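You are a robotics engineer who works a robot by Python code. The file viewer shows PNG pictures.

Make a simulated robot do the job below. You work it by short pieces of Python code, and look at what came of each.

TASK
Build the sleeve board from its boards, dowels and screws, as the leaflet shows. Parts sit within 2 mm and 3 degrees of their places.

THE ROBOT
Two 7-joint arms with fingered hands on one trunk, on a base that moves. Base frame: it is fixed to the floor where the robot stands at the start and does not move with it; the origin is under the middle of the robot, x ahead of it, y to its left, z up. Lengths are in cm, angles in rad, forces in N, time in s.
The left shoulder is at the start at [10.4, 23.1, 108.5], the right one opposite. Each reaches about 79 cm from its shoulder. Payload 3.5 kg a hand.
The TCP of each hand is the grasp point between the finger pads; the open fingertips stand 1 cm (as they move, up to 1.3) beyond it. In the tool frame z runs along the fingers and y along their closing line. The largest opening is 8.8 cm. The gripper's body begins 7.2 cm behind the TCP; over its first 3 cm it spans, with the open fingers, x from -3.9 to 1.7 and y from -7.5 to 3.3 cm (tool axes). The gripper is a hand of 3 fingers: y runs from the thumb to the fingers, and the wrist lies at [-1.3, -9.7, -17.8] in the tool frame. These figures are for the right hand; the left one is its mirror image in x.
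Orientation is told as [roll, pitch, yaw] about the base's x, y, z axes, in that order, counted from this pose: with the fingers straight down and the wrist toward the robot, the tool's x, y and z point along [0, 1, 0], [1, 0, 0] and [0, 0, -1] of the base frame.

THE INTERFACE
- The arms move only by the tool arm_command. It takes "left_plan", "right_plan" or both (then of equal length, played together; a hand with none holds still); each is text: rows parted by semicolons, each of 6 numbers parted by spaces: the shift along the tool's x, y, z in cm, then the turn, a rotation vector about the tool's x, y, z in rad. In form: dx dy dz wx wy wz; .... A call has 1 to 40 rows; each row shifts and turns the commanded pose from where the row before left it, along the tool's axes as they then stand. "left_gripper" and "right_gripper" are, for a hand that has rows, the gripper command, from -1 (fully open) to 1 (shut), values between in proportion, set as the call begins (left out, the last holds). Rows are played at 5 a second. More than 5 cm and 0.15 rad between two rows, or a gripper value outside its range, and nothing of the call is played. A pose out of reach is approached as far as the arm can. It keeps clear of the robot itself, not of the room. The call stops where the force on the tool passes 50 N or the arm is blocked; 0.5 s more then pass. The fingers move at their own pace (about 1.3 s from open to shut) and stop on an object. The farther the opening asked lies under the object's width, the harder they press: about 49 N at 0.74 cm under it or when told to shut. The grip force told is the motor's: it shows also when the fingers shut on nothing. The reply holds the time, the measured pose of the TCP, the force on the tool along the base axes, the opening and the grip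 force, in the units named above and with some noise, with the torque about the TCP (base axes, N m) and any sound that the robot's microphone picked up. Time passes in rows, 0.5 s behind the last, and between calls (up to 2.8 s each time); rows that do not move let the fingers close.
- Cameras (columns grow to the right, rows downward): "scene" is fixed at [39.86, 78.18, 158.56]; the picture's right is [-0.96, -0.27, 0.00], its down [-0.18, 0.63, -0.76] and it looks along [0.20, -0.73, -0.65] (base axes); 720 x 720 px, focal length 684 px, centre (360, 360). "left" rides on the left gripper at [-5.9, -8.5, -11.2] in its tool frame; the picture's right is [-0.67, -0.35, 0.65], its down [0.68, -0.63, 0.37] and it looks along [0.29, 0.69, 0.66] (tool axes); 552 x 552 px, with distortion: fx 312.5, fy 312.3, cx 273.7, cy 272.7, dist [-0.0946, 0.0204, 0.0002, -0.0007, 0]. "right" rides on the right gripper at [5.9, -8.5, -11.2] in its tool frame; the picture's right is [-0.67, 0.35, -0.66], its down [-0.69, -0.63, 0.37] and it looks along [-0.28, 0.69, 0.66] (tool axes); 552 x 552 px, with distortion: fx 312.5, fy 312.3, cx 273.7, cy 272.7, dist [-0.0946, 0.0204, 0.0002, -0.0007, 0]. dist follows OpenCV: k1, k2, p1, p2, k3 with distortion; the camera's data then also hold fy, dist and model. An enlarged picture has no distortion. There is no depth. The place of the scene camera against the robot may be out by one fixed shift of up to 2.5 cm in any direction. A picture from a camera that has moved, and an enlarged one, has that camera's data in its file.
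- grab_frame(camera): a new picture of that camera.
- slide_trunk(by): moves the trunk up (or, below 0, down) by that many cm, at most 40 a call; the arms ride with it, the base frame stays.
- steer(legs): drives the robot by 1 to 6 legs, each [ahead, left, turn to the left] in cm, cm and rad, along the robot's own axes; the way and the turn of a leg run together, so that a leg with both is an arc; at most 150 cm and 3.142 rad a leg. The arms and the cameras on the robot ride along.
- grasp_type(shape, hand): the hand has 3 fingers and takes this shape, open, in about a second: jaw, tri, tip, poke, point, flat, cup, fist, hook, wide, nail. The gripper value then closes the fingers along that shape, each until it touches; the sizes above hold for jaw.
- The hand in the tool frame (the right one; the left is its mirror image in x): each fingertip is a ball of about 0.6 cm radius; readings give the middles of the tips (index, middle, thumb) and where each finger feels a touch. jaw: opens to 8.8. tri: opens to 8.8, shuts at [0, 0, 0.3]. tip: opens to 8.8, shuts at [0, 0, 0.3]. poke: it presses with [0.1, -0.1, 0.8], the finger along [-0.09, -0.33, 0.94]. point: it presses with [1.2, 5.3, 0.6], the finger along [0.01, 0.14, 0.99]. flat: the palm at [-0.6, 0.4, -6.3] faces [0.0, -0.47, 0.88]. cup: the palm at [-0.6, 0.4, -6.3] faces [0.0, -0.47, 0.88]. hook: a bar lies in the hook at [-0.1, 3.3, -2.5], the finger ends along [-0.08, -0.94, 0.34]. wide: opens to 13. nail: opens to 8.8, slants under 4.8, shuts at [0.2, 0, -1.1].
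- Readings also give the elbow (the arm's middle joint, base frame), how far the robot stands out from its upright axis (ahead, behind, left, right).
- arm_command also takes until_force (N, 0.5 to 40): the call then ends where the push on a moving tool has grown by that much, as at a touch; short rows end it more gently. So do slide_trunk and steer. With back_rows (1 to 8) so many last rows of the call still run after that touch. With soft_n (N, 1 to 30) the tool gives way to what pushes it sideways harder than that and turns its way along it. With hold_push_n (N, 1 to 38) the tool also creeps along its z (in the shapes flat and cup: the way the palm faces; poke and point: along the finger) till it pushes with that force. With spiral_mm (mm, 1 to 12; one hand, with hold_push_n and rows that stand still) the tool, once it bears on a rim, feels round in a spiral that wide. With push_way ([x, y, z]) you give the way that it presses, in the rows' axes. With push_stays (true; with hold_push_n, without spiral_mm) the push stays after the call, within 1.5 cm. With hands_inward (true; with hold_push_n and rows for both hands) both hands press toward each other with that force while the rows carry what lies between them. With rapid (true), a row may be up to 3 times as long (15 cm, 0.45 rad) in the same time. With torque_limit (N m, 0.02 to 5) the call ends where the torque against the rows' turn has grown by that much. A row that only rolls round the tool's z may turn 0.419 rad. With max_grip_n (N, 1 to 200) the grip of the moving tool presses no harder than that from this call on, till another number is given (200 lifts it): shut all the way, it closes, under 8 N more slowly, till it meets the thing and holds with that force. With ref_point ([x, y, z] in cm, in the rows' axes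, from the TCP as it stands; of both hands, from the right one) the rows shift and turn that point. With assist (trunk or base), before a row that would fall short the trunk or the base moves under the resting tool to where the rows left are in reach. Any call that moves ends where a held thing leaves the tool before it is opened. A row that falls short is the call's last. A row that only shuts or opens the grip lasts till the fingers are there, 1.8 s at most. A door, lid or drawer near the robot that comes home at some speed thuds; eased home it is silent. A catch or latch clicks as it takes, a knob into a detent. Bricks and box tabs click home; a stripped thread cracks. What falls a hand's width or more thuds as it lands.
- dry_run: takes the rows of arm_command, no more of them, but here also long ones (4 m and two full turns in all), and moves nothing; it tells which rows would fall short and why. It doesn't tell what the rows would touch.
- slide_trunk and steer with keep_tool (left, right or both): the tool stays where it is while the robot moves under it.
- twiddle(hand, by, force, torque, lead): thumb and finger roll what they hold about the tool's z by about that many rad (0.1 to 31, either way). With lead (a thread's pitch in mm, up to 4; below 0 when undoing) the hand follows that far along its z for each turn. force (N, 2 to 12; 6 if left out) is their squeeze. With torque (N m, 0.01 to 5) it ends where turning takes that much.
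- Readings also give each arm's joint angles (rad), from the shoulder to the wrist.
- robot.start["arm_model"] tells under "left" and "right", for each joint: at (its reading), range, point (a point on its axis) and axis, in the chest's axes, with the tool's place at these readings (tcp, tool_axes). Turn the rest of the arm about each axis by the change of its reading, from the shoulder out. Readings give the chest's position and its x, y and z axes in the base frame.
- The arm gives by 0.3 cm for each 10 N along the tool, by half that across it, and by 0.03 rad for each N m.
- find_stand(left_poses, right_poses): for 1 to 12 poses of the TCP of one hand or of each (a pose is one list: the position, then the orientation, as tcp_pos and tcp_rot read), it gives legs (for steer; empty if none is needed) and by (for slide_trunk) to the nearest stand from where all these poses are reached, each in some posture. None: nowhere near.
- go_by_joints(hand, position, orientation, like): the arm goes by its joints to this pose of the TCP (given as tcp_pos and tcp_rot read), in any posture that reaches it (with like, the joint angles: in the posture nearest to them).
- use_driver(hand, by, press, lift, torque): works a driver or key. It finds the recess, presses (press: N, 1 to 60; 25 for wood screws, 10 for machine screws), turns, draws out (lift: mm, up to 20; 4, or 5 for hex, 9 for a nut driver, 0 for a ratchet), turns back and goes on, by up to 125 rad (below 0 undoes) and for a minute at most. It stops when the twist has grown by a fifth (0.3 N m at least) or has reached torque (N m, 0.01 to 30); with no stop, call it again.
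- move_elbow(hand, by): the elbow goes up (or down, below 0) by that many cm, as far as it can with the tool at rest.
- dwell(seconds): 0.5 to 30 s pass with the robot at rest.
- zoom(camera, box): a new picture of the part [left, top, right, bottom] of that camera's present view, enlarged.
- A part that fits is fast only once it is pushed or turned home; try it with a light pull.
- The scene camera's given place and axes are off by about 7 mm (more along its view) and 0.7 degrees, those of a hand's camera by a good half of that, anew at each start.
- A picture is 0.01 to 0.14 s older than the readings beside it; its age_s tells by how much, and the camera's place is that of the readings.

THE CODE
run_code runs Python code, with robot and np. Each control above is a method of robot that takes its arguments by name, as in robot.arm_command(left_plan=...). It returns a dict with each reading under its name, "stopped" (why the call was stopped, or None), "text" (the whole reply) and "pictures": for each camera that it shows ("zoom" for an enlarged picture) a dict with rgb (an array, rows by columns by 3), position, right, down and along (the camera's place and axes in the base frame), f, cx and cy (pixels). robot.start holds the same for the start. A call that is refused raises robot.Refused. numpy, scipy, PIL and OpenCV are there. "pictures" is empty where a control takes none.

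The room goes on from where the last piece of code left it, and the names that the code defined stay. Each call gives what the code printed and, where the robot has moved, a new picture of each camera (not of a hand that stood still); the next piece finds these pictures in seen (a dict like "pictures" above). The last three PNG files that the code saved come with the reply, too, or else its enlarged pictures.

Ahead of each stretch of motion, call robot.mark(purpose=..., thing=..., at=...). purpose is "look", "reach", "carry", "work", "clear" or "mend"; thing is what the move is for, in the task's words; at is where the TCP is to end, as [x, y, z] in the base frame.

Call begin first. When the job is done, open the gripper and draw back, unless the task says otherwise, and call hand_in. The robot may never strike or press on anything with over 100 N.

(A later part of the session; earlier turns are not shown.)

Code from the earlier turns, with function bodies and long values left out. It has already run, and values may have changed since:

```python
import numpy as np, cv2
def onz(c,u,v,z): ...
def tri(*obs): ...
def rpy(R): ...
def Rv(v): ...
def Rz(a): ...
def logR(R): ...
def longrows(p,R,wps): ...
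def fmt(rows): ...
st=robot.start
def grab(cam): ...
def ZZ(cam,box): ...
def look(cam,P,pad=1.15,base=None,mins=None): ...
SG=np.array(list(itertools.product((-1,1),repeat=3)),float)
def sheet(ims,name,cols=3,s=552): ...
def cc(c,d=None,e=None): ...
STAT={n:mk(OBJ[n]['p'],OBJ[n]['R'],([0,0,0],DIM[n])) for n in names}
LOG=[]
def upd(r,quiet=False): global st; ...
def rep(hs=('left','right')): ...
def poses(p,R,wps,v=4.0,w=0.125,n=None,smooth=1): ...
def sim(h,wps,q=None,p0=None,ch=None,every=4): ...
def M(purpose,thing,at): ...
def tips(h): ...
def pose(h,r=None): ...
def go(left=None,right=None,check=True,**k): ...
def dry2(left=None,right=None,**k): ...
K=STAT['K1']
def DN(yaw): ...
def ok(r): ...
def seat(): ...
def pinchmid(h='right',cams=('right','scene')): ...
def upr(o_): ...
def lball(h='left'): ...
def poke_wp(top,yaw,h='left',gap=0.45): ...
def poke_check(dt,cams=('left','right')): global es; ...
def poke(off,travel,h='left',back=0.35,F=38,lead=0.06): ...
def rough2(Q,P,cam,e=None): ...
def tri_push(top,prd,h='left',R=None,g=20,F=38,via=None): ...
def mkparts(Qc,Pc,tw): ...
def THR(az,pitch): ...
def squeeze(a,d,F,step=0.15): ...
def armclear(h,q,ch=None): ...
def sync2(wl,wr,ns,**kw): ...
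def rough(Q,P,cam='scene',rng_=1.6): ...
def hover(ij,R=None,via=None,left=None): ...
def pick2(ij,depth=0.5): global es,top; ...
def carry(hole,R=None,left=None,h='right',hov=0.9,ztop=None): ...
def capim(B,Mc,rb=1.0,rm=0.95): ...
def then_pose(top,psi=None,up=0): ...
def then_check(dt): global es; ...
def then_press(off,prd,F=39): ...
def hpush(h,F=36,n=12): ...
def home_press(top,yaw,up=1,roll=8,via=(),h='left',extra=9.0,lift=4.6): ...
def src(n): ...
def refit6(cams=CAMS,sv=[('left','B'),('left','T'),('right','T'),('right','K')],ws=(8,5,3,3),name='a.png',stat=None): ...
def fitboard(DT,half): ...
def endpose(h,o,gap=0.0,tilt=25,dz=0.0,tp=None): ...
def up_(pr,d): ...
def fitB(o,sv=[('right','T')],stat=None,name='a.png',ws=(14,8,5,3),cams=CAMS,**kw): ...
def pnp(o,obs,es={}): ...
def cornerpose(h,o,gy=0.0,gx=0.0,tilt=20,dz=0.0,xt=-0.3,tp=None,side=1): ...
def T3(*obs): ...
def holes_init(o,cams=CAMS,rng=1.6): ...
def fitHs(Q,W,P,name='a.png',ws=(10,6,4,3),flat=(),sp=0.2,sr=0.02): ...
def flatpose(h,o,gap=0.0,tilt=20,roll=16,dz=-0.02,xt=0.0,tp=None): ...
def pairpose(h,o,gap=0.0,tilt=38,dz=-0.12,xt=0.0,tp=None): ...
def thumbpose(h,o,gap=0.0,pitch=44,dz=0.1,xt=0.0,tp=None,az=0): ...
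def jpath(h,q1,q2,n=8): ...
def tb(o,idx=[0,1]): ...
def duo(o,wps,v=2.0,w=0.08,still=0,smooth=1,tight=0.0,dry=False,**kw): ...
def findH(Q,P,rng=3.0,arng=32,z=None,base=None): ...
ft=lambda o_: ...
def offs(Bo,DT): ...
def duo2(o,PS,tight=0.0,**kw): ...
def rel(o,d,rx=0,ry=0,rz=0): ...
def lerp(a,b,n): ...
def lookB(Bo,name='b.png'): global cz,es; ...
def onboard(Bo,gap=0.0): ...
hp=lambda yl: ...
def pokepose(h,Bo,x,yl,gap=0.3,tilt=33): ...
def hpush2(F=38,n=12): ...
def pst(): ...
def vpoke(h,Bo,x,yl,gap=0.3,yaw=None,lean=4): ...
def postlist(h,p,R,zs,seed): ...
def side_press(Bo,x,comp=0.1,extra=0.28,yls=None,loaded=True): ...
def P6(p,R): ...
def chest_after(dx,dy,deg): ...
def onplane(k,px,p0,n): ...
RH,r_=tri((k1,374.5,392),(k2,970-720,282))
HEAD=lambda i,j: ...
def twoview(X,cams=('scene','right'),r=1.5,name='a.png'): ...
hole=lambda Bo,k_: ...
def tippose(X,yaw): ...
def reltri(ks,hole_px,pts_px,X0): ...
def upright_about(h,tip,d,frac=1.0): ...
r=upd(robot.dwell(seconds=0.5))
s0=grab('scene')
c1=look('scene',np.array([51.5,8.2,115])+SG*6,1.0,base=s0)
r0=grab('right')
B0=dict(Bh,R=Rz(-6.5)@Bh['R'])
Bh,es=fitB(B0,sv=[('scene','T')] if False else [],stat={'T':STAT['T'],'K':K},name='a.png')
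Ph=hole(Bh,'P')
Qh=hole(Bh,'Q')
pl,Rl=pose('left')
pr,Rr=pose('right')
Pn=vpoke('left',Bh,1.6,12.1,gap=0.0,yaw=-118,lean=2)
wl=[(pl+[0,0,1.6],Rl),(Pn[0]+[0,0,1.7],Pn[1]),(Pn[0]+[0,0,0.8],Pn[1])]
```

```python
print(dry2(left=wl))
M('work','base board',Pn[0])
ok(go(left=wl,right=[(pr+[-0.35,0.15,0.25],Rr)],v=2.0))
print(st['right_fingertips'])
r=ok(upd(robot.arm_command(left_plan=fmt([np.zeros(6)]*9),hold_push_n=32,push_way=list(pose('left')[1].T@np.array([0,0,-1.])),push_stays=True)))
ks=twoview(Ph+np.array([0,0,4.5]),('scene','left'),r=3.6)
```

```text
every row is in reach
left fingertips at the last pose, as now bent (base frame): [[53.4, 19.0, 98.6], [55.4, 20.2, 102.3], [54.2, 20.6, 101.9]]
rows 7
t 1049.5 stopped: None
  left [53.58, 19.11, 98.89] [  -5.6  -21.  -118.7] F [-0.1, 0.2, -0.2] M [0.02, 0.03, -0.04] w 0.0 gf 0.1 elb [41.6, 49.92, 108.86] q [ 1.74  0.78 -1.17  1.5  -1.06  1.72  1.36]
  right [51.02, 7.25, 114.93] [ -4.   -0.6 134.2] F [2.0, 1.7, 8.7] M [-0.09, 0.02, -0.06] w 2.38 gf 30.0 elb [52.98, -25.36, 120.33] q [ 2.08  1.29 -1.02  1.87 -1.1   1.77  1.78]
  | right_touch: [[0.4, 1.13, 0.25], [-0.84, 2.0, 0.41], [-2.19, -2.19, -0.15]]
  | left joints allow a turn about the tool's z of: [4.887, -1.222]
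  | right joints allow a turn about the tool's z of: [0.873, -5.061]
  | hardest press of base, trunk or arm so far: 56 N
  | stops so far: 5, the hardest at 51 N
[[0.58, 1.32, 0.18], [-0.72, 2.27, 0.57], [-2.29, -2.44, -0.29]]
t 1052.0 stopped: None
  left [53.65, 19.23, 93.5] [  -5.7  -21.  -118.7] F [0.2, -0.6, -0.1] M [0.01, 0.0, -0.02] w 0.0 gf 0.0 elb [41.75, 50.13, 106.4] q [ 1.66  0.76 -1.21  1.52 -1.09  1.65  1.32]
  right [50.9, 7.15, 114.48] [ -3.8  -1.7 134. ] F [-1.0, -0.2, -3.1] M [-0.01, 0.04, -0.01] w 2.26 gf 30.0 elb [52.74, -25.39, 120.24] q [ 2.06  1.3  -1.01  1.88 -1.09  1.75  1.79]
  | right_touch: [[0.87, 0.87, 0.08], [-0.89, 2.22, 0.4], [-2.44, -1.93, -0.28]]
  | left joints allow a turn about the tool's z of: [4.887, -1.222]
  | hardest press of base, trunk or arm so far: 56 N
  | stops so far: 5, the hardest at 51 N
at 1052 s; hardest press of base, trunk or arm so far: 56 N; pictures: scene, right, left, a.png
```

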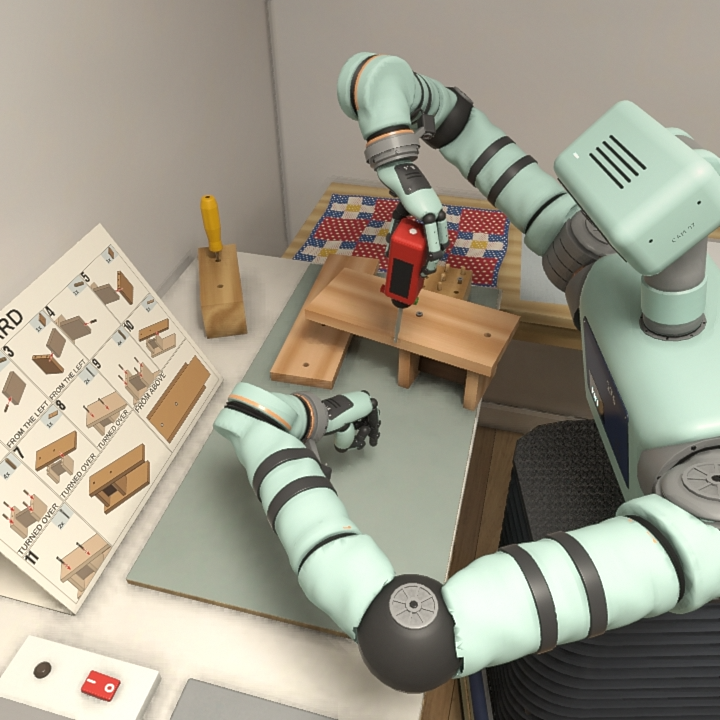

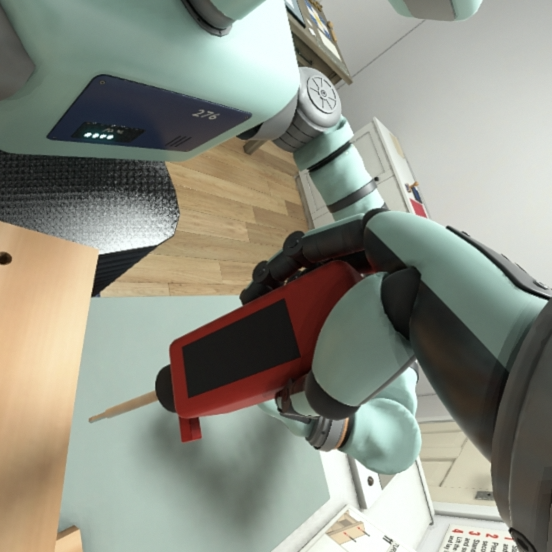

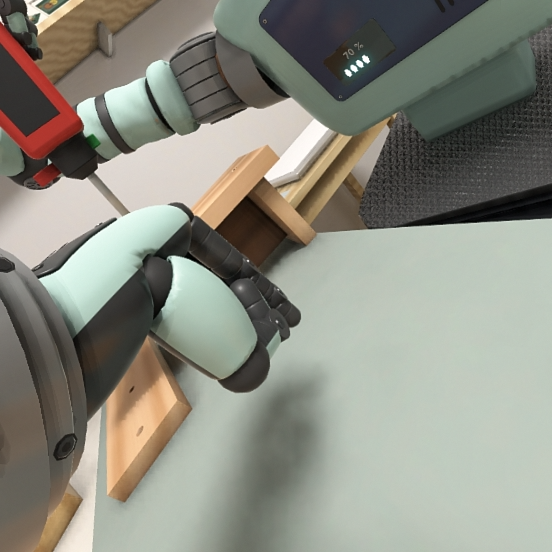

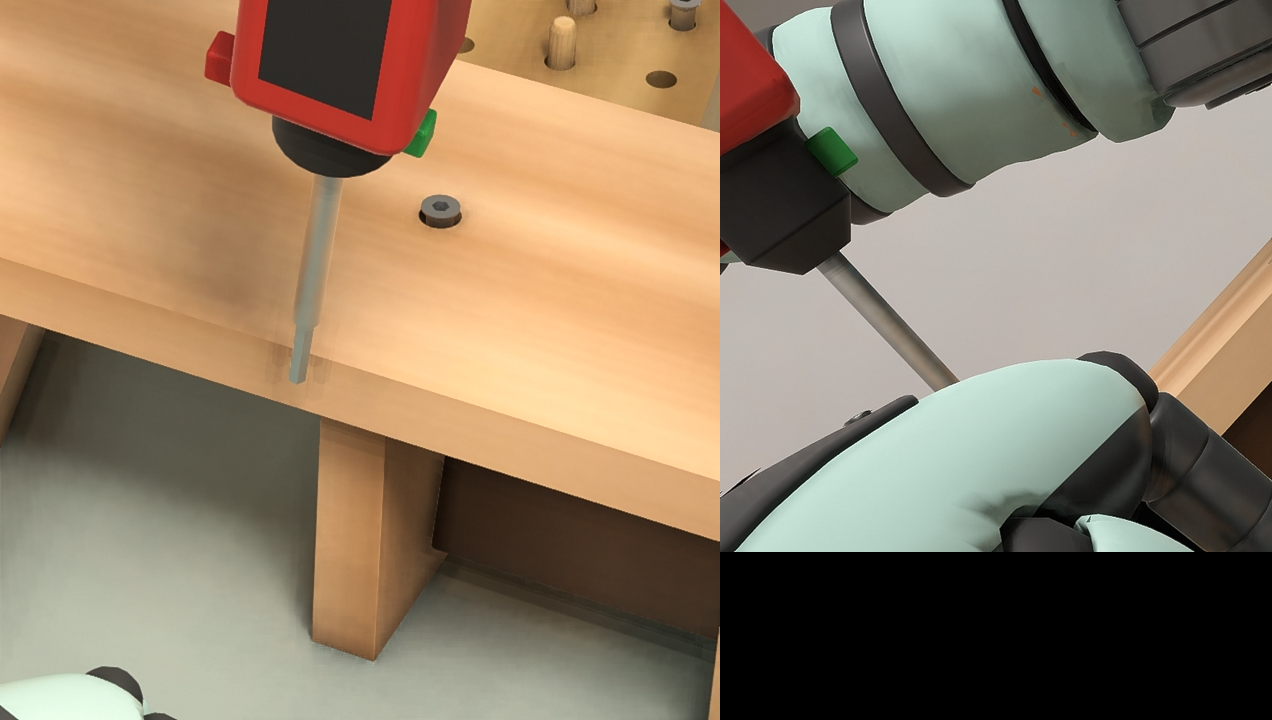

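```python
for L in LOG[-3:]: print(L['text'].split('chest axes')[0][-900:] if False else [l for l in L['text'].split('\n') if 'heard' in l or 'stopp' in l or 'fingertips' in l])
s0=grab('scene');r0=grab('right');l0=grab('left')
c1=look('scene',np.array([52,-3,93])+SG*17,1.0,base=s0)
c2=look('scene',np.array([51.5,8.2,113])+SG*7,1.0,base=s0)
c3=ZZ('left',[180,110,360,290])
sheet([c1['rgb'],c2['rgb'],c3['rgb'],r0['rgb']],'a.png',2,800)
```

```text
['left_fingertips: [[-0.06, 0.35, 0.24], [0.72, -0.35, -3.98], [-0.54, -0.21, -3.35]]', 'right_fingertips: [[0.45, 1.73, 0.23], [-0.7, 2.71, 0.44], [-2.56, -1.94, -0.37]]']
['left_fingertips: [[-0.22, 0.12, 0.17], [0.72, -0.35, -3.98], [-0.54, -0.21, -3.35]]', 'right_fingertips: [[0.58, 1.32, 0.18], [-0.72, 2.27, 0.57], [-2.29, -2.44, -0.29]]']
['left_fingertips: [[-0.22, 0.12, 0.17], [0.72, -0.35, -3.98], [-0.54, -0.21, -3.35]]', 'right_fingertips: [[1.08, 0.93, 0.09], [-0.69, 2.35, 0.4], [-2.61, -2.12, -0.39]]']
at 1052 s; hardest press of base, trunk or arm so far: 56 N; pictures: a.png
```

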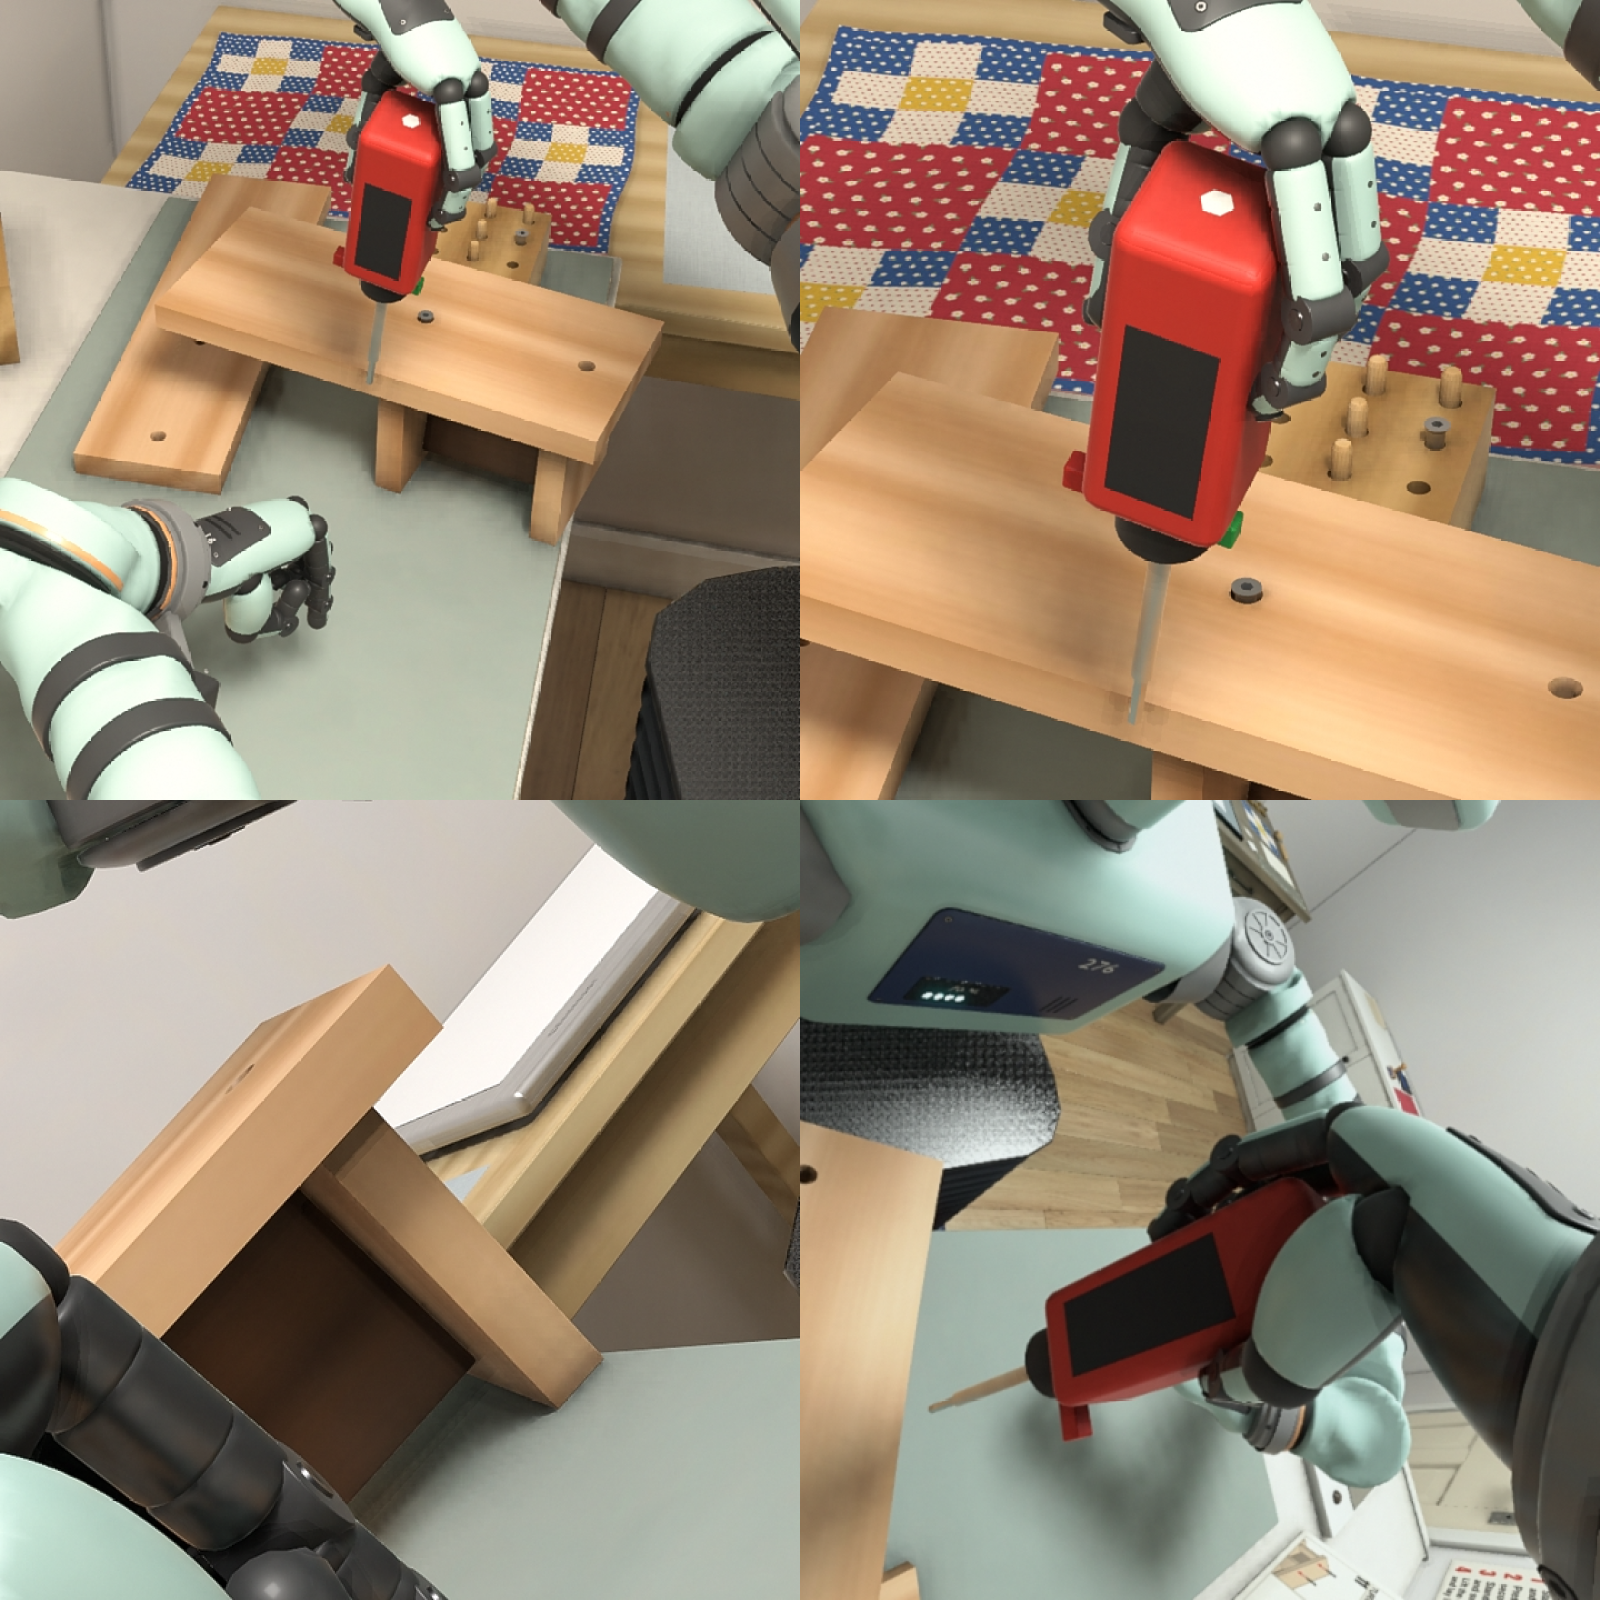

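```python
c1s=c1
sP=onz(cc(c1),426*720/800,316*720/800,98.25) if True else None
sQ=onz(cc(c1),586*720/800,366*720/800,98.0)
print(sP,sQ,np.linalg.norm(sP[:2]-sQ[:2]))
dv=(sQ-sP);th=np.degrees(np.arctan2(-dv[0],dv[1]));print(th)
R_=Rz(th);B0=dict(Bh,R=R_,p=np.array([*((sP+sQ)/2)[:2],97.08])-R_@np.array([0,15-8.3,0]))
Bh,es=fitB(B0,sv=[],stat={'T':STAT['T'],'K':K},name='a.png')
Ph=hole(Bh,'P');Qh=hole(Bh,'Q');print(Ph,Qh)
ks=twoview(np.array([53,8,101]),('scene','right'),r=6,name='b.png')
```

```text
[52.033 -3.358 98.25 ] [41.551 -1.11  98.   ] 10.7205129947183
77.89548593557153
B [53.355 -3.76  97.087] d [ 0.011 -0.121  0.007] drot [-0.22  0.12 -0.27] sd [0.015 0.056 0.044] [0.12 0.09 0.1 ]
 e left [0.086 0.021 0.004] [0.  0.9 0. ]
 e right [0.061 0.087 0.041] [-0.6  0.8 -1.4]
  [('s:B', 8, 0.05), ('l:B', 5, 0.12), ('r:B', 2, 0.11)]
B [53.355 -3.76  97.087] [-0.1   0.26 77.63]
[52.087 -3.478 97.988] [41.537 -1.164 98.002]
at 1052 s; hardest press of base, trunk or arm so far: 56 N; pictures: a.png, b.png
```

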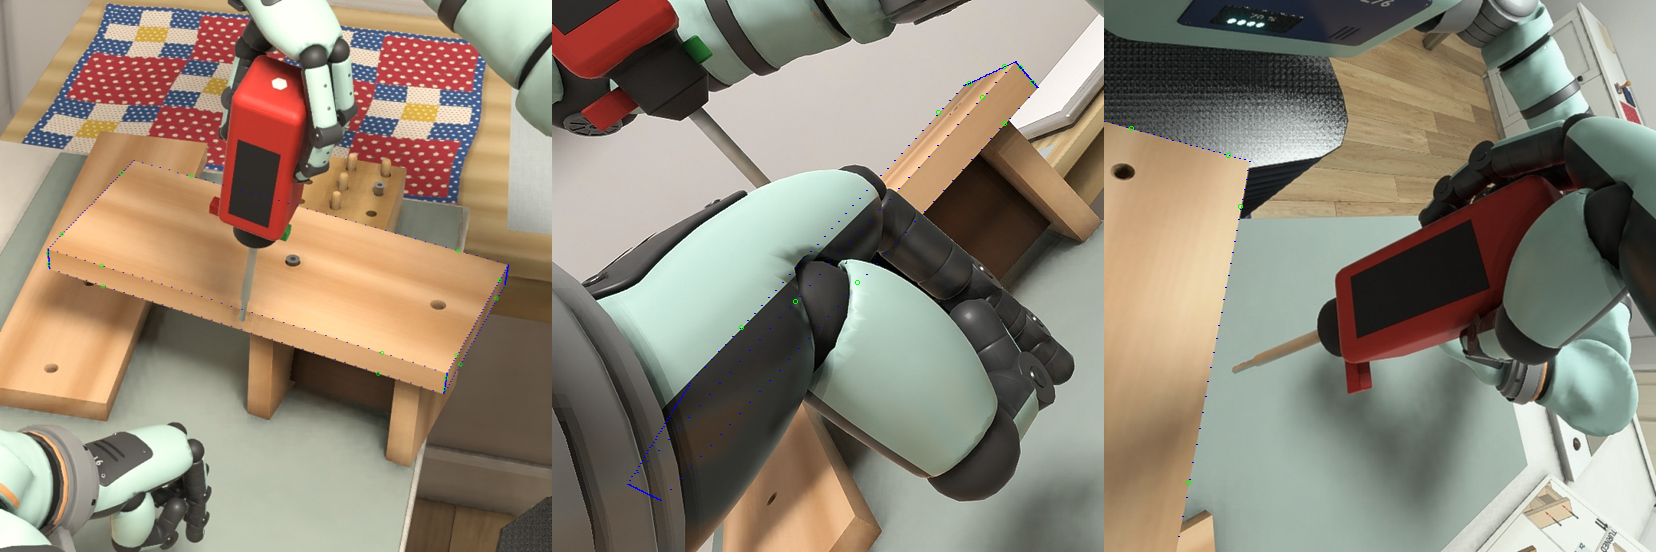

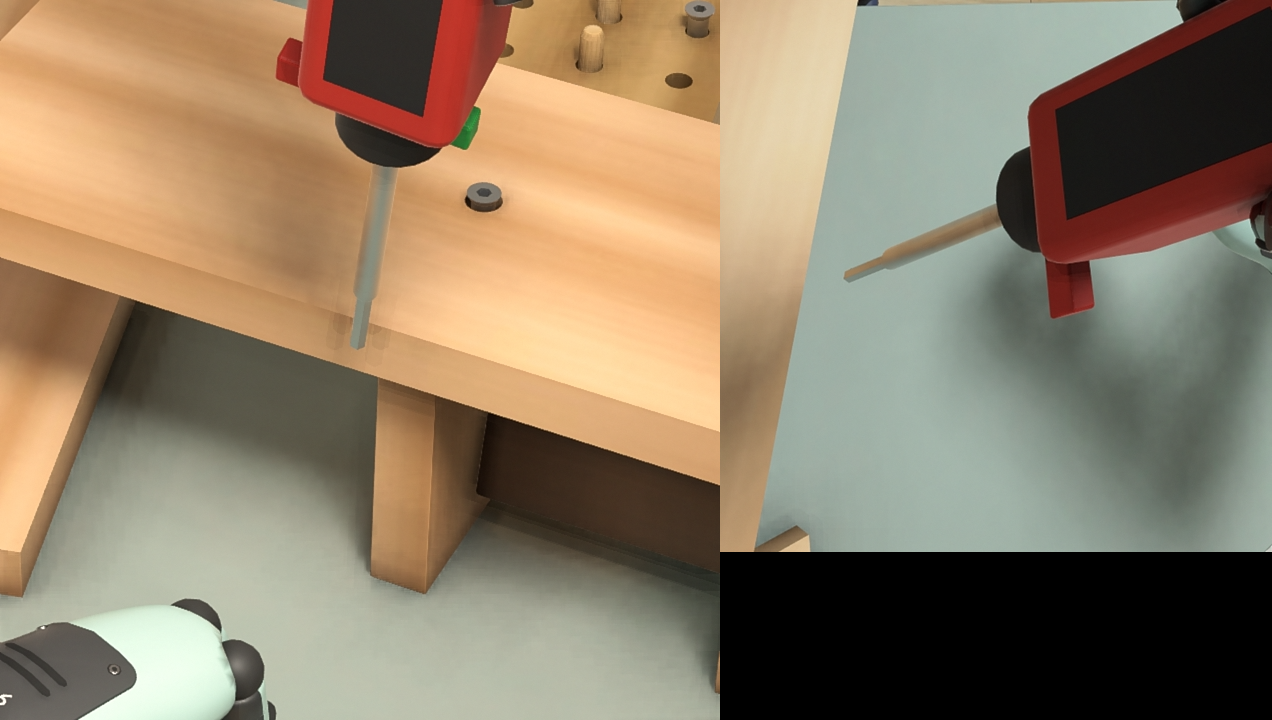

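```python
kk=[cc(k_) for k_ in ks]
tipX,rs=tri((kk[0],357,349),(kk[1],127,277));topX,rs2=tri((kk[0],384,166),(kk[1],279,214));print(tipX,rs,topX,rs2)
p,R=pose('right');print('tip in tool',R.T@(tipX-p),R.T@(tipX-topX)/np.linalg.norm(tipX-topX))
yb=np.degrees(logR(Bh['R']))[2]
for yw in (-70,-85,-100):
    Pn=vpoke('left',Bh,0.2,6.5,gap=0.0,yaw=yw-yb,lean=2)
    pl,Rl=pose('left');D=np.array([8.8,2.7,0])
    wl=[(pl+[0,-1,7.5],Rl),(Pn[0]+[0,0,2.5],Pn[1]),(Pn[0]+[0,0,0.3],Pn[1]),(Pn[0]+D,Pn[1])]
    print(yw,Pn[0],dry2(left=wl))
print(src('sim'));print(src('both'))
```

```text
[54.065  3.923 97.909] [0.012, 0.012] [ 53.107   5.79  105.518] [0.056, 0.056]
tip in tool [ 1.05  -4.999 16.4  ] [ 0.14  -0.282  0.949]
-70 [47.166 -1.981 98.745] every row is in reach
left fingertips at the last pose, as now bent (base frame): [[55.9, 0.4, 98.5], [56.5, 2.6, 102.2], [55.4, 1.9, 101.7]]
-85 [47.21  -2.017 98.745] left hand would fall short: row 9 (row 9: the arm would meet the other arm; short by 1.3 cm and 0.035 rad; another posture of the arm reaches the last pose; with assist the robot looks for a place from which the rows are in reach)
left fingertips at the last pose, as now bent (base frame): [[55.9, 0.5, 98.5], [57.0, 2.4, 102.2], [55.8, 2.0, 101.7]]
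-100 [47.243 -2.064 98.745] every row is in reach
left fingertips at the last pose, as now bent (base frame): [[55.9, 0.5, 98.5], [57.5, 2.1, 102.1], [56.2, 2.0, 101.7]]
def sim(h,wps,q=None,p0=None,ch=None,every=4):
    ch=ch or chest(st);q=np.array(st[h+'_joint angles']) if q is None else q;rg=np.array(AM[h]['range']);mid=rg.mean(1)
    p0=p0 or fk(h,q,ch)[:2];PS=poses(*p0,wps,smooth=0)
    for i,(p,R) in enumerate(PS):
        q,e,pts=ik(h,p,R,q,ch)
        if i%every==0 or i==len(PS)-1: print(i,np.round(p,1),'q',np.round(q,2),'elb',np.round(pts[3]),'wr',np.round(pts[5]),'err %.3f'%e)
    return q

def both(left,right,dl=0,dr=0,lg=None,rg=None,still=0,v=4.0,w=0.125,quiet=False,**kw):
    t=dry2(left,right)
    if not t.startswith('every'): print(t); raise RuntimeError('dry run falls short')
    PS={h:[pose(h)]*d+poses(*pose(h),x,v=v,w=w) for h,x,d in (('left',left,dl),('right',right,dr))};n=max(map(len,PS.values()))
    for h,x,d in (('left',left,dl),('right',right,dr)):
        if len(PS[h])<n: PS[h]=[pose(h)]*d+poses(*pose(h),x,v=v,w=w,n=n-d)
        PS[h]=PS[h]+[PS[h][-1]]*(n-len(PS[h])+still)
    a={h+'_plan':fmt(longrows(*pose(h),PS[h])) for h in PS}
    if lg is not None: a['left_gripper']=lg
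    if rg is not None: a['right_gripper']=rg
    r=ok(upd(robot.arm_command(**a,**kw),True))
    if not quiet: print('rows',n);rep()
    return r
at 1052 s; hardest press of base, trunk or arm so far: 56 N; pictures: scene
```

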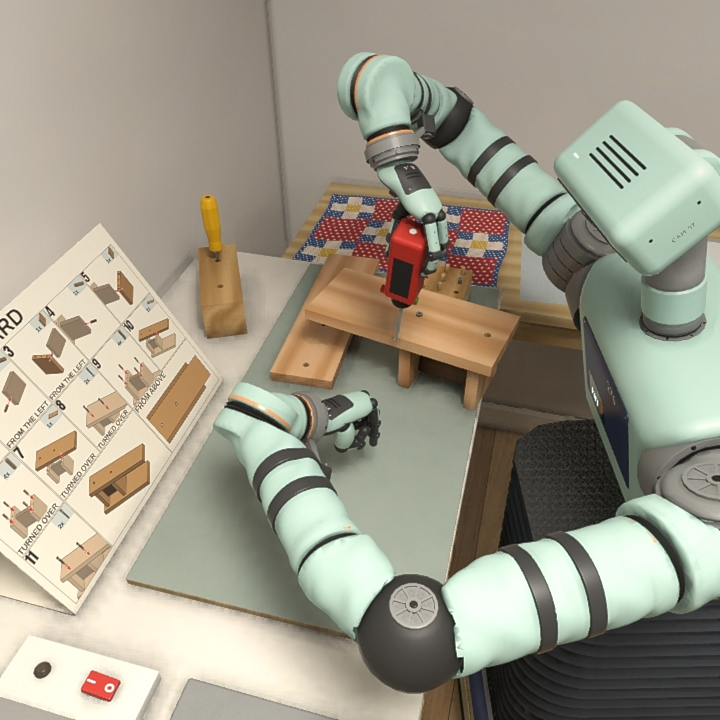

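```python
DRV=dict(t=R.T@(tipX-p),a=R.T@(tipX-topX)/np.linalg.norm(tipX-topX))
def drvpose(X,yaw,D=None):
    D=D or DRV;R0=DN(yaw);d=R0@D['a'];ax=np.cross(d,[0,0,-1.]);s=np.linalg.norm(ax);Q_=Rv(ax/s*np.arcsin(s)) if s>1e-6 else np.eye(3)
    R_=Q_@R0;return np.array(X,float)-R_@D['t'],R_
pr,Rr=pose('right');pl,Rl=pose('left')
wr=[(pr+[0,-1,4.5],Rr),drvpose([70,-8,103],80),drvpose(RH+[0,0,3.5],36)]
Pn=vpoke('left',Bh,0.2,6.5,gap=0.0,yaw=-85-yb,lean=2)
wl=[(pl+[0,-1,7.5],Rl),(Pn[0]+[0,0,2.5],Pn[1]),(Pn[0]+[0,0,0.3],Pn[1])]
print(wr[-1][0],np.degrees(rpy(wr[-1][1])));print(dry2(right=wr));q_=sim('right',wr)
```

```text
[ 87.384  -8.447 113.563] [ -8.389 -16.4    37.211]
every row is in reach
right fingertips at the last pose, as now bent (base frame): [[87.5, -6.7, 113.6], [89.7, -7.3, 114.0], [87.1, -11.5, 113.7]]
0 [ 50.9   6.2 118.6] q [ 2.14  1.29 -1.01  1.77 -1.11  1.89  1.74] elb [ 53. -25. 121.] wr [ 58.  -1. 136.] err 0.000
4 [ 59.9  -0.8 119.6] q [ 2.05  1.56 -1.03  1.68 -1.16  1.77  1.84] elb [ 48. -32. 119.] wr [ 62. -13. 136.] err 0.000
8 [ 69.1  -7.6 120. ] q [ 1.97  1.7  -1.06  1.55 -1.22  1.55  2.04] elb [ 46. -35. 118.] wr [ 65. -22. 134.] err 0.000
12 [ 81.3  -8.2 115.7] q [ 1.94  1.56 -1.18  1.43 -1.55  1.24  2.52] elb [ 49. -32. 118.] wr [ 71. -19. 130.] err 0.000
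14 [ 87.4  -8.4 113.6] q [ 1.95  1.43 -1.26  1.29 -1.76  1.16  2.78] elb [ 52. -29. 117.] wr [ 75. -16. 128.] err 0.000
at 1052 s; hardest press of base, trunk or arm so far: 56 N; pictures: scene
```

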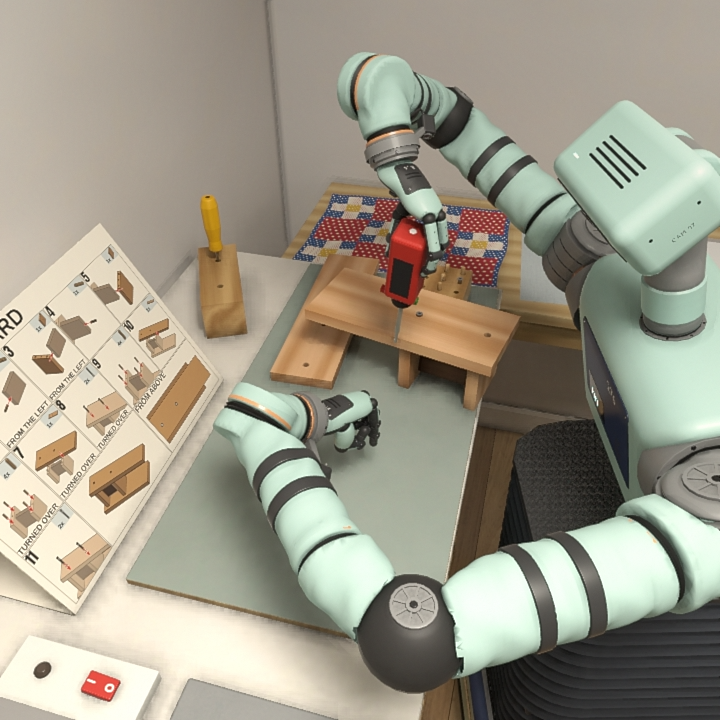

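```python
M('mend','sleeve board',Pn[0])
PSr=poses(*pose('right'),wr,v=3.0,w=0.1);n=len(PSr)
PSl=[pose('left')]*6+poses(*pose('left'),wl,v=3.0,w=0.1,n=max(n-6,14))
N=max(len(PSl),len(PSr));PSr+= [PSr[-1]]*(N-len(PSr));PSl+=[PSl[-1]]*(N-len(PSl))
a=dict(left_plan=fmt(longrows(*pose('left'),PSl)),right_plan=fmt(longrows(*pose('right'),PSr)))
t=robot.dry_run(**a)['text'];print(t[:200])
if t.startswith('every'):
    ok(upd(robot.arm_command(**a)));print(st['right_fingertips'])
```

```text
every row is in reach
left fingertips at the last pose, as now bent (base frame): [[47.1, -2.3, 98.8], [48.2, -0.3, 102.5], [47.0, -0.7, 102.1]]
right fingertips at the last pose, as now bent (base fr
t 1057.6 stopped: None
  left [47.35, -2.01, 99.09] [ -5.6 -20.9 -84. ] F [0.3, 1.2, -0.6] M [0.02, 0.01, 0.03] w 0.0 gf 0.1 elb [44.09, 41.5, 117.5] q [ 2.13  0.58 -1.46  1.97 -1.28  0.38  3.03]
  right [87.47, -8.31, 113.56] [ -8.  -16.4  37.3] F [-0.6, 0.3, -2.3] M [0.04, 0.03, 0.02] w 2.32 gf 29.4 elb [51.37, -29.09, 117.23] q [ 1.94  1.44 -1.23  1.3  -1.77  1.18  2.78]
  | right_touch: [[0.53, 1.22, 0.21], [-0.92, 2.14, 0.44], [-2.26, -1.85, -0.16]]
  | left joints allow a turn about the tool's z of: [1.92, 0.0]
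  | right joints allow a turn about the tool's z of: [0.175, -0.873]
  | hardest press of base, trunk or arm so far: 56 N
  | stops so far: 5, the hardest at 51 N
[[0.74, 1.37, 0.18], [-0.79, 2.29, 0.53], [-2.5, -2.15, -0.34]]
at 1058 s; hardest press of base, trunk or arm so far: 56 N; pictures: scene, right, left
```

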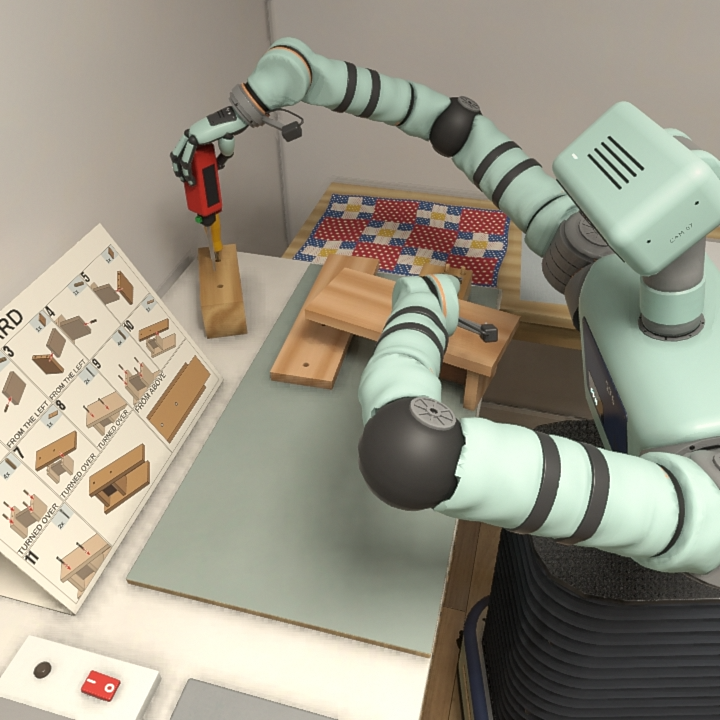

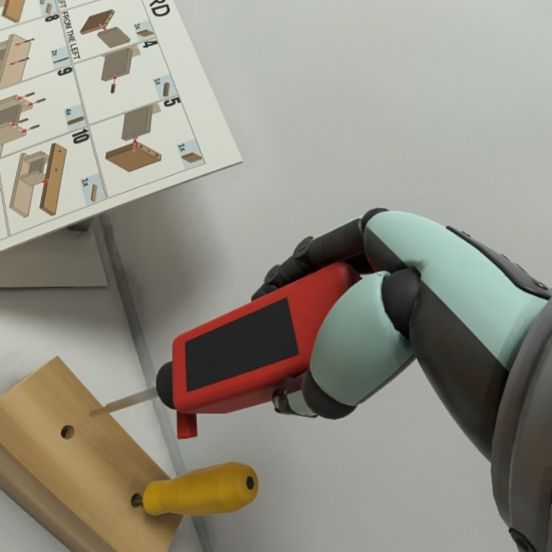

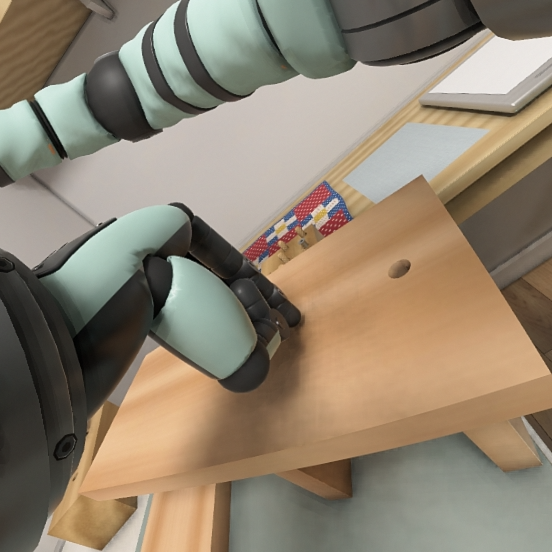

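```python
D=np.array([8.8,2.7,0])
P1=vpoke('left',Bh,0.2,6.5,gap=0.15,yaw=-104-yb,lean=2)
P2=(P1[0]+D,P1[1])
q_=sim('left',[P1,P2],every=2);print(dry2(left=[P1,P2]))
```

```text
0 [47.1 -2.  99.1] q [ 1.99  0.54 -1.34  1.88 -1.18  0.58  2.7 ] elb [ 45.  42. 114.] wr [ 50.  13. 112.] err 0.000
2 [48.5 -1.7 98.9] q [ 1.88  0.44 -1.22  1.68 -1.08  0.91  2.23] elb [ 46.  40. 110.] wr [ 55.  13. 112.] err 0.000
4 [56.1  0.6 98.9] q [ 1.86  0.4  -1.2   1.36 -1.04  1.17  1.91] elb [ 47.  39. 109.] wr [ 62.  15. 112.] err 0.000
every row is in reach
left fingertips at the last pose, as now bent (base frame): [[55.7, 0.4, 98.6], [57.4, 2.0, 102.3], [56.1, 2.0, 101.9]]
at 1058 s; hardest press of base, trunk or arm so far: 56 N; pictures: scene
```

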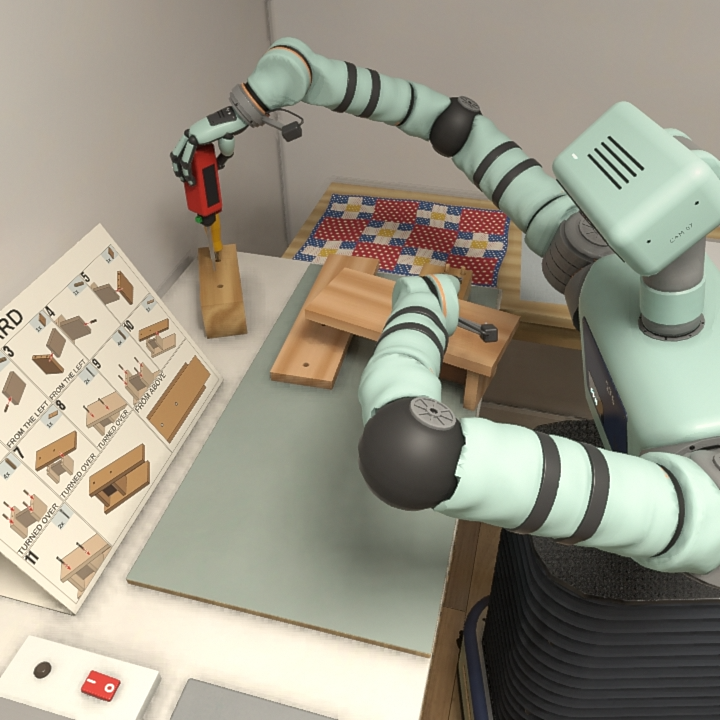

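```python
M('mend','sleeve board',P2[0])
ok(go(left=[P1],v=2,w=0.1,quiet=True))
def drag(h,D,F=15,n0=4,step=0.6,**kw):
    R_=pose(h)[1];n=max(1,int(np.ceil(np.linalg.norm(D)/step)))
    rows=[np.zeros(6)]*n0+[np.r_[R_.T@np.array(D)/n,0,0,0]]*n
    r=ok(upd(robot.arm_command(**{h+'_plan':fmt(rows)},hold_push_n=F,push_way=list(R_.T@np.array([0,0,-1.])),**kw),True));rep((h,));return r
drag('left',np.array([3.4,0.2,0]),15)
```

```text
t 1061.7 stopped: None
  left [50.28, -2.04, 98.75] [  -5.7  -21.9 -103.1] F [-6.4, -3.1, 15.3] M [-0.1, 0.12, -0.07] w 0.0 gf 0.0 elb [46.34, 39.33, 109.63] q [ 1.87  0.42 -1.22  1.6  -1.05  0.96  2.14]
  | left_touch: [[0.0, 0.2, 0.92], -, -]
  | right_touch: [[0.42, 1.21, 0.2], [-0.87, 2.11, 0.39], [-2.48, -1.97, -0.33]]
  | left joints allow a turn about the tool's z of: [1.222, -0.524]
  | hardest press of base, trunk or arm so far: 56 N
  | stops so far: 5, the hardest at 51 N
at 1062 s; hardest press of base, trunk or arm so far: 56 N; pictures: scene, left
```

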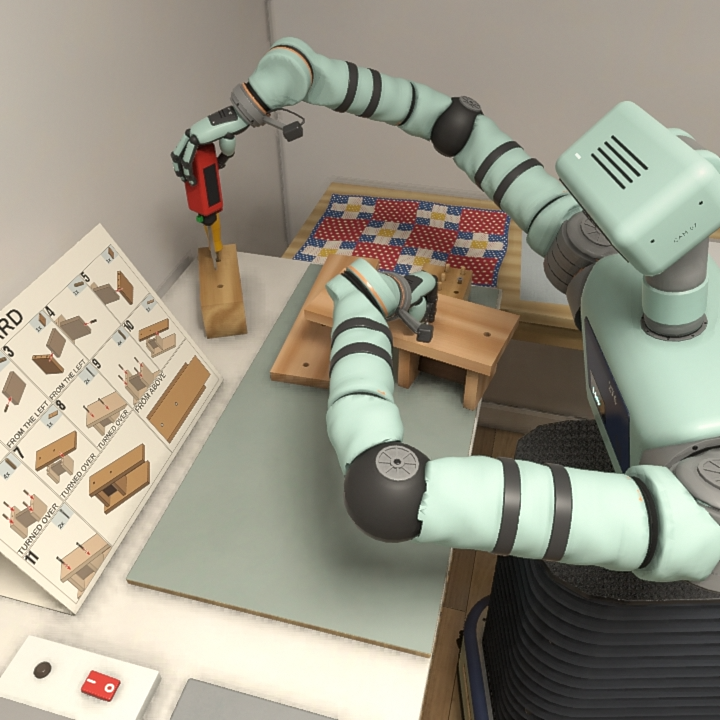

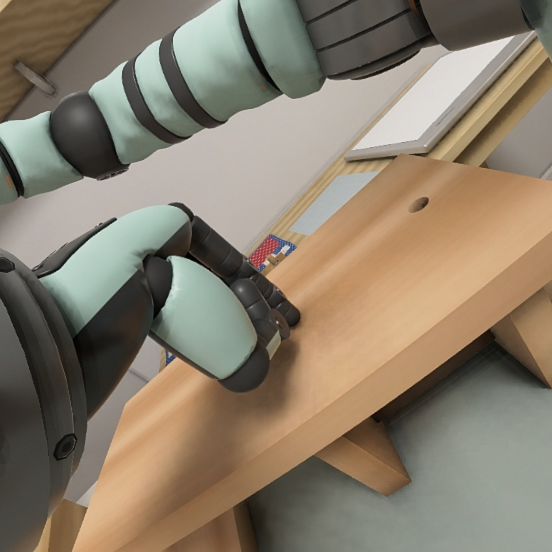

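```python
print('ball now',tips('left')[0])
pl,Rl=pose('left')
P1=vpoke('left',Bh,0.0,12.1,gap=0.0,yaw=-114-yb,lean=2)
wl=[(pl+[-0.6,0,1.4],Rl),(P1[0]+[0,0,1.5],P1[1]),(P1[0]+[0,0,0.5],P1[1])]
q_=sim('left',wl,every=2);print(dry2(left=wl))
M('mend','sleeve board',P1[0])
ok(go(left=wl,v=2.5,w=0.1))
print('ball',tips('left')[0],Qh)
ks=twoview(Qh,('scene','left'),r=2.5)
```

```text
ball now [50.013 -2.149 98.658]
0 [ 47.5  -1.8 100.2] q [ 1.89  0.43 -1.2   1.66 -1.04  0.96  2.17] elb [ 46.  40. 110.] wr [ 55.  12. 113.] err 0.000
2 [41.7 -1.1 99.3] q [ 1.88  0.45 -1.2   1.83 -1.05  0.94  2.18] elb [ 46.  40. 110.] wr [ 51.  12. 112.] err 0.000
every row is in reach
left fingertips at the last pose, as now bent (base frame): [[41.9, -1.1, 98.4], [43.8, 0.1, 102.1], [42.5, 0.3, 101.7]]
rows 7
t 1063.4 stopped: None
  left [42.14, -1.01, 98.64] [  -5.2  -21.1 -112.6] F [-0.4, -0.3, 2.4] M [-0.01, -0.01, 0.01] w 0.0 gf 0.1 elb [45.93, 40.39, 110.25] q [ 1.89  0.46 -1.22  1.85 -1.05  0.91  2.21]
  | left_touch: [[0.16, 0.04, 0.79], -, -]
  | right_touch: [[0.51, 1.21, 0.26], [-0.86, 2.17, 0.42], [-2.32, -1.94, -0.19]]
  | left joints allow a turn about the tool's z of: [1.396, -0.524]
  | hardest press of base, trunk or arm so far: 56 N
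  | stops so far: 5, the hardest at 51 N
ball [41.932 -0.916 98.434] [41.537 -1.164 98.002]
at 1064 s; hardest press of base, trunk or arm so far: 56 N; pictures: scene, left, a.png
```

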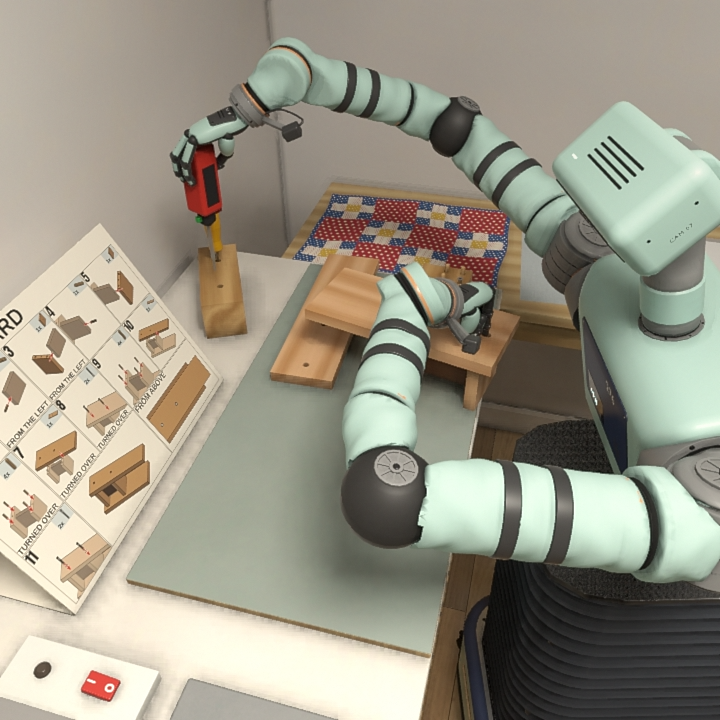

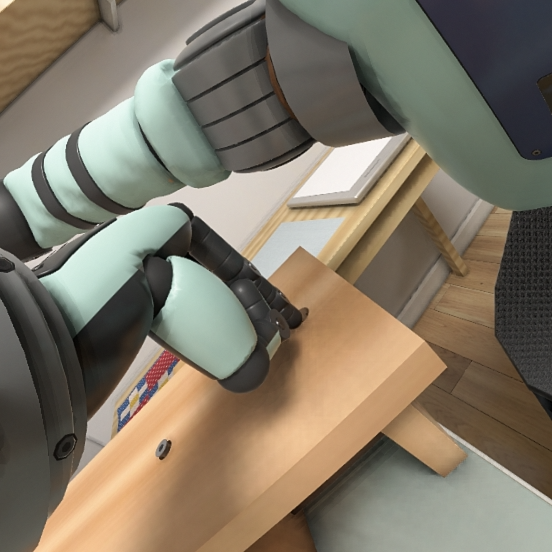

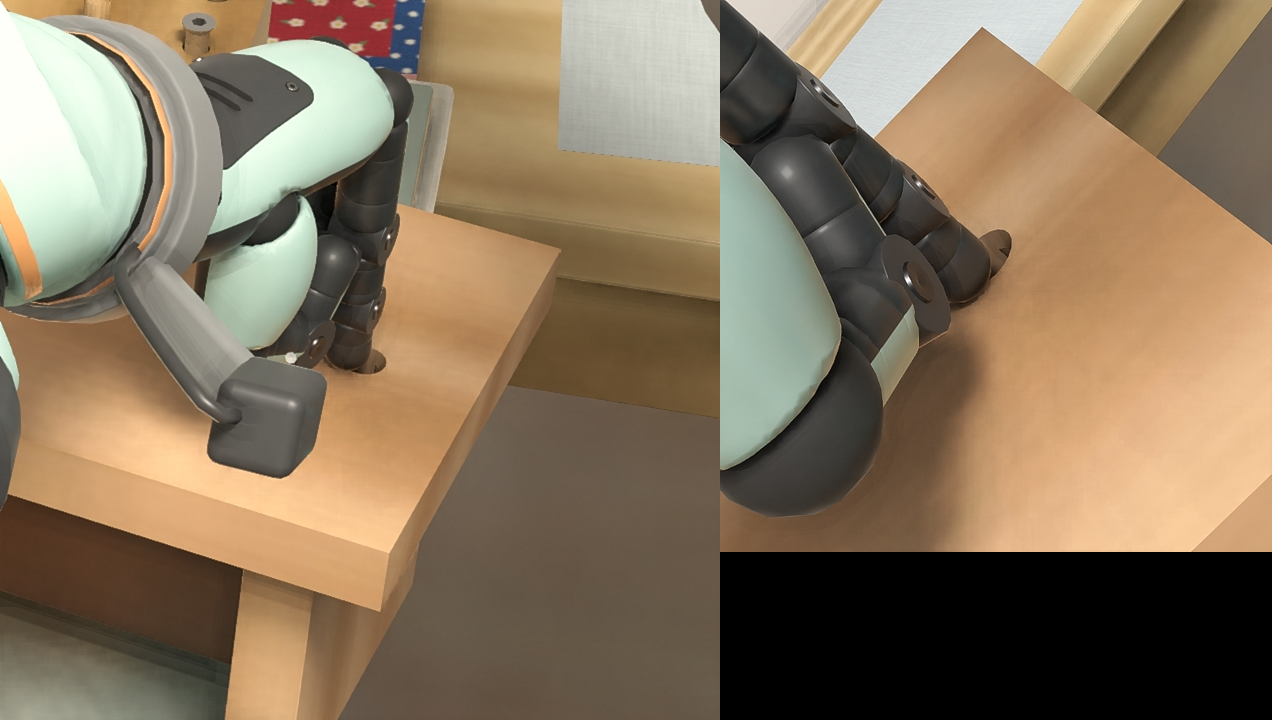

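```python
drag('left',np.array([-0.5,-0.25,0]),7,n0=0,step=0.1)
print('ball',tips('left')[0],Qh)
ks=twoview(Qh,('scene','left'),r=2.5)
```

```text
t 1065.2 stopped: None
  left [41.64, -1.36, 98.4] [  -5.4  -21.1 -112.7] F [1.9, 2.0, 3.5] M [0.01, -0.02, 0.01] w 0.0 gf 0.1 elb [46.16, 40.14, 110.42] q [ 1.89  0.45 -1.22  1.87 -1.06  0.89  2.23]
  | left_touch: [[-0.05, 0.32, 0.72], -, -]
  | right_touch: [[0.53, 1.23, 0.2], [-0.91, 2.05, 0.44], [-2.41, -1.9, -0.27]]
  | left joints allow a turn about the tool's z of: [1.396, -0.524]
  | hardest press of base, trunk or arm so far: 56 N
  | stops so far: 5, the hardest at 51 N
ball [41.382 -1.337 98.251] [41.537 -1.164 98.002]
at 1065 s; hardest press of base, trunk or arm so far: 56 N; pictures: scene, left, a.png
```

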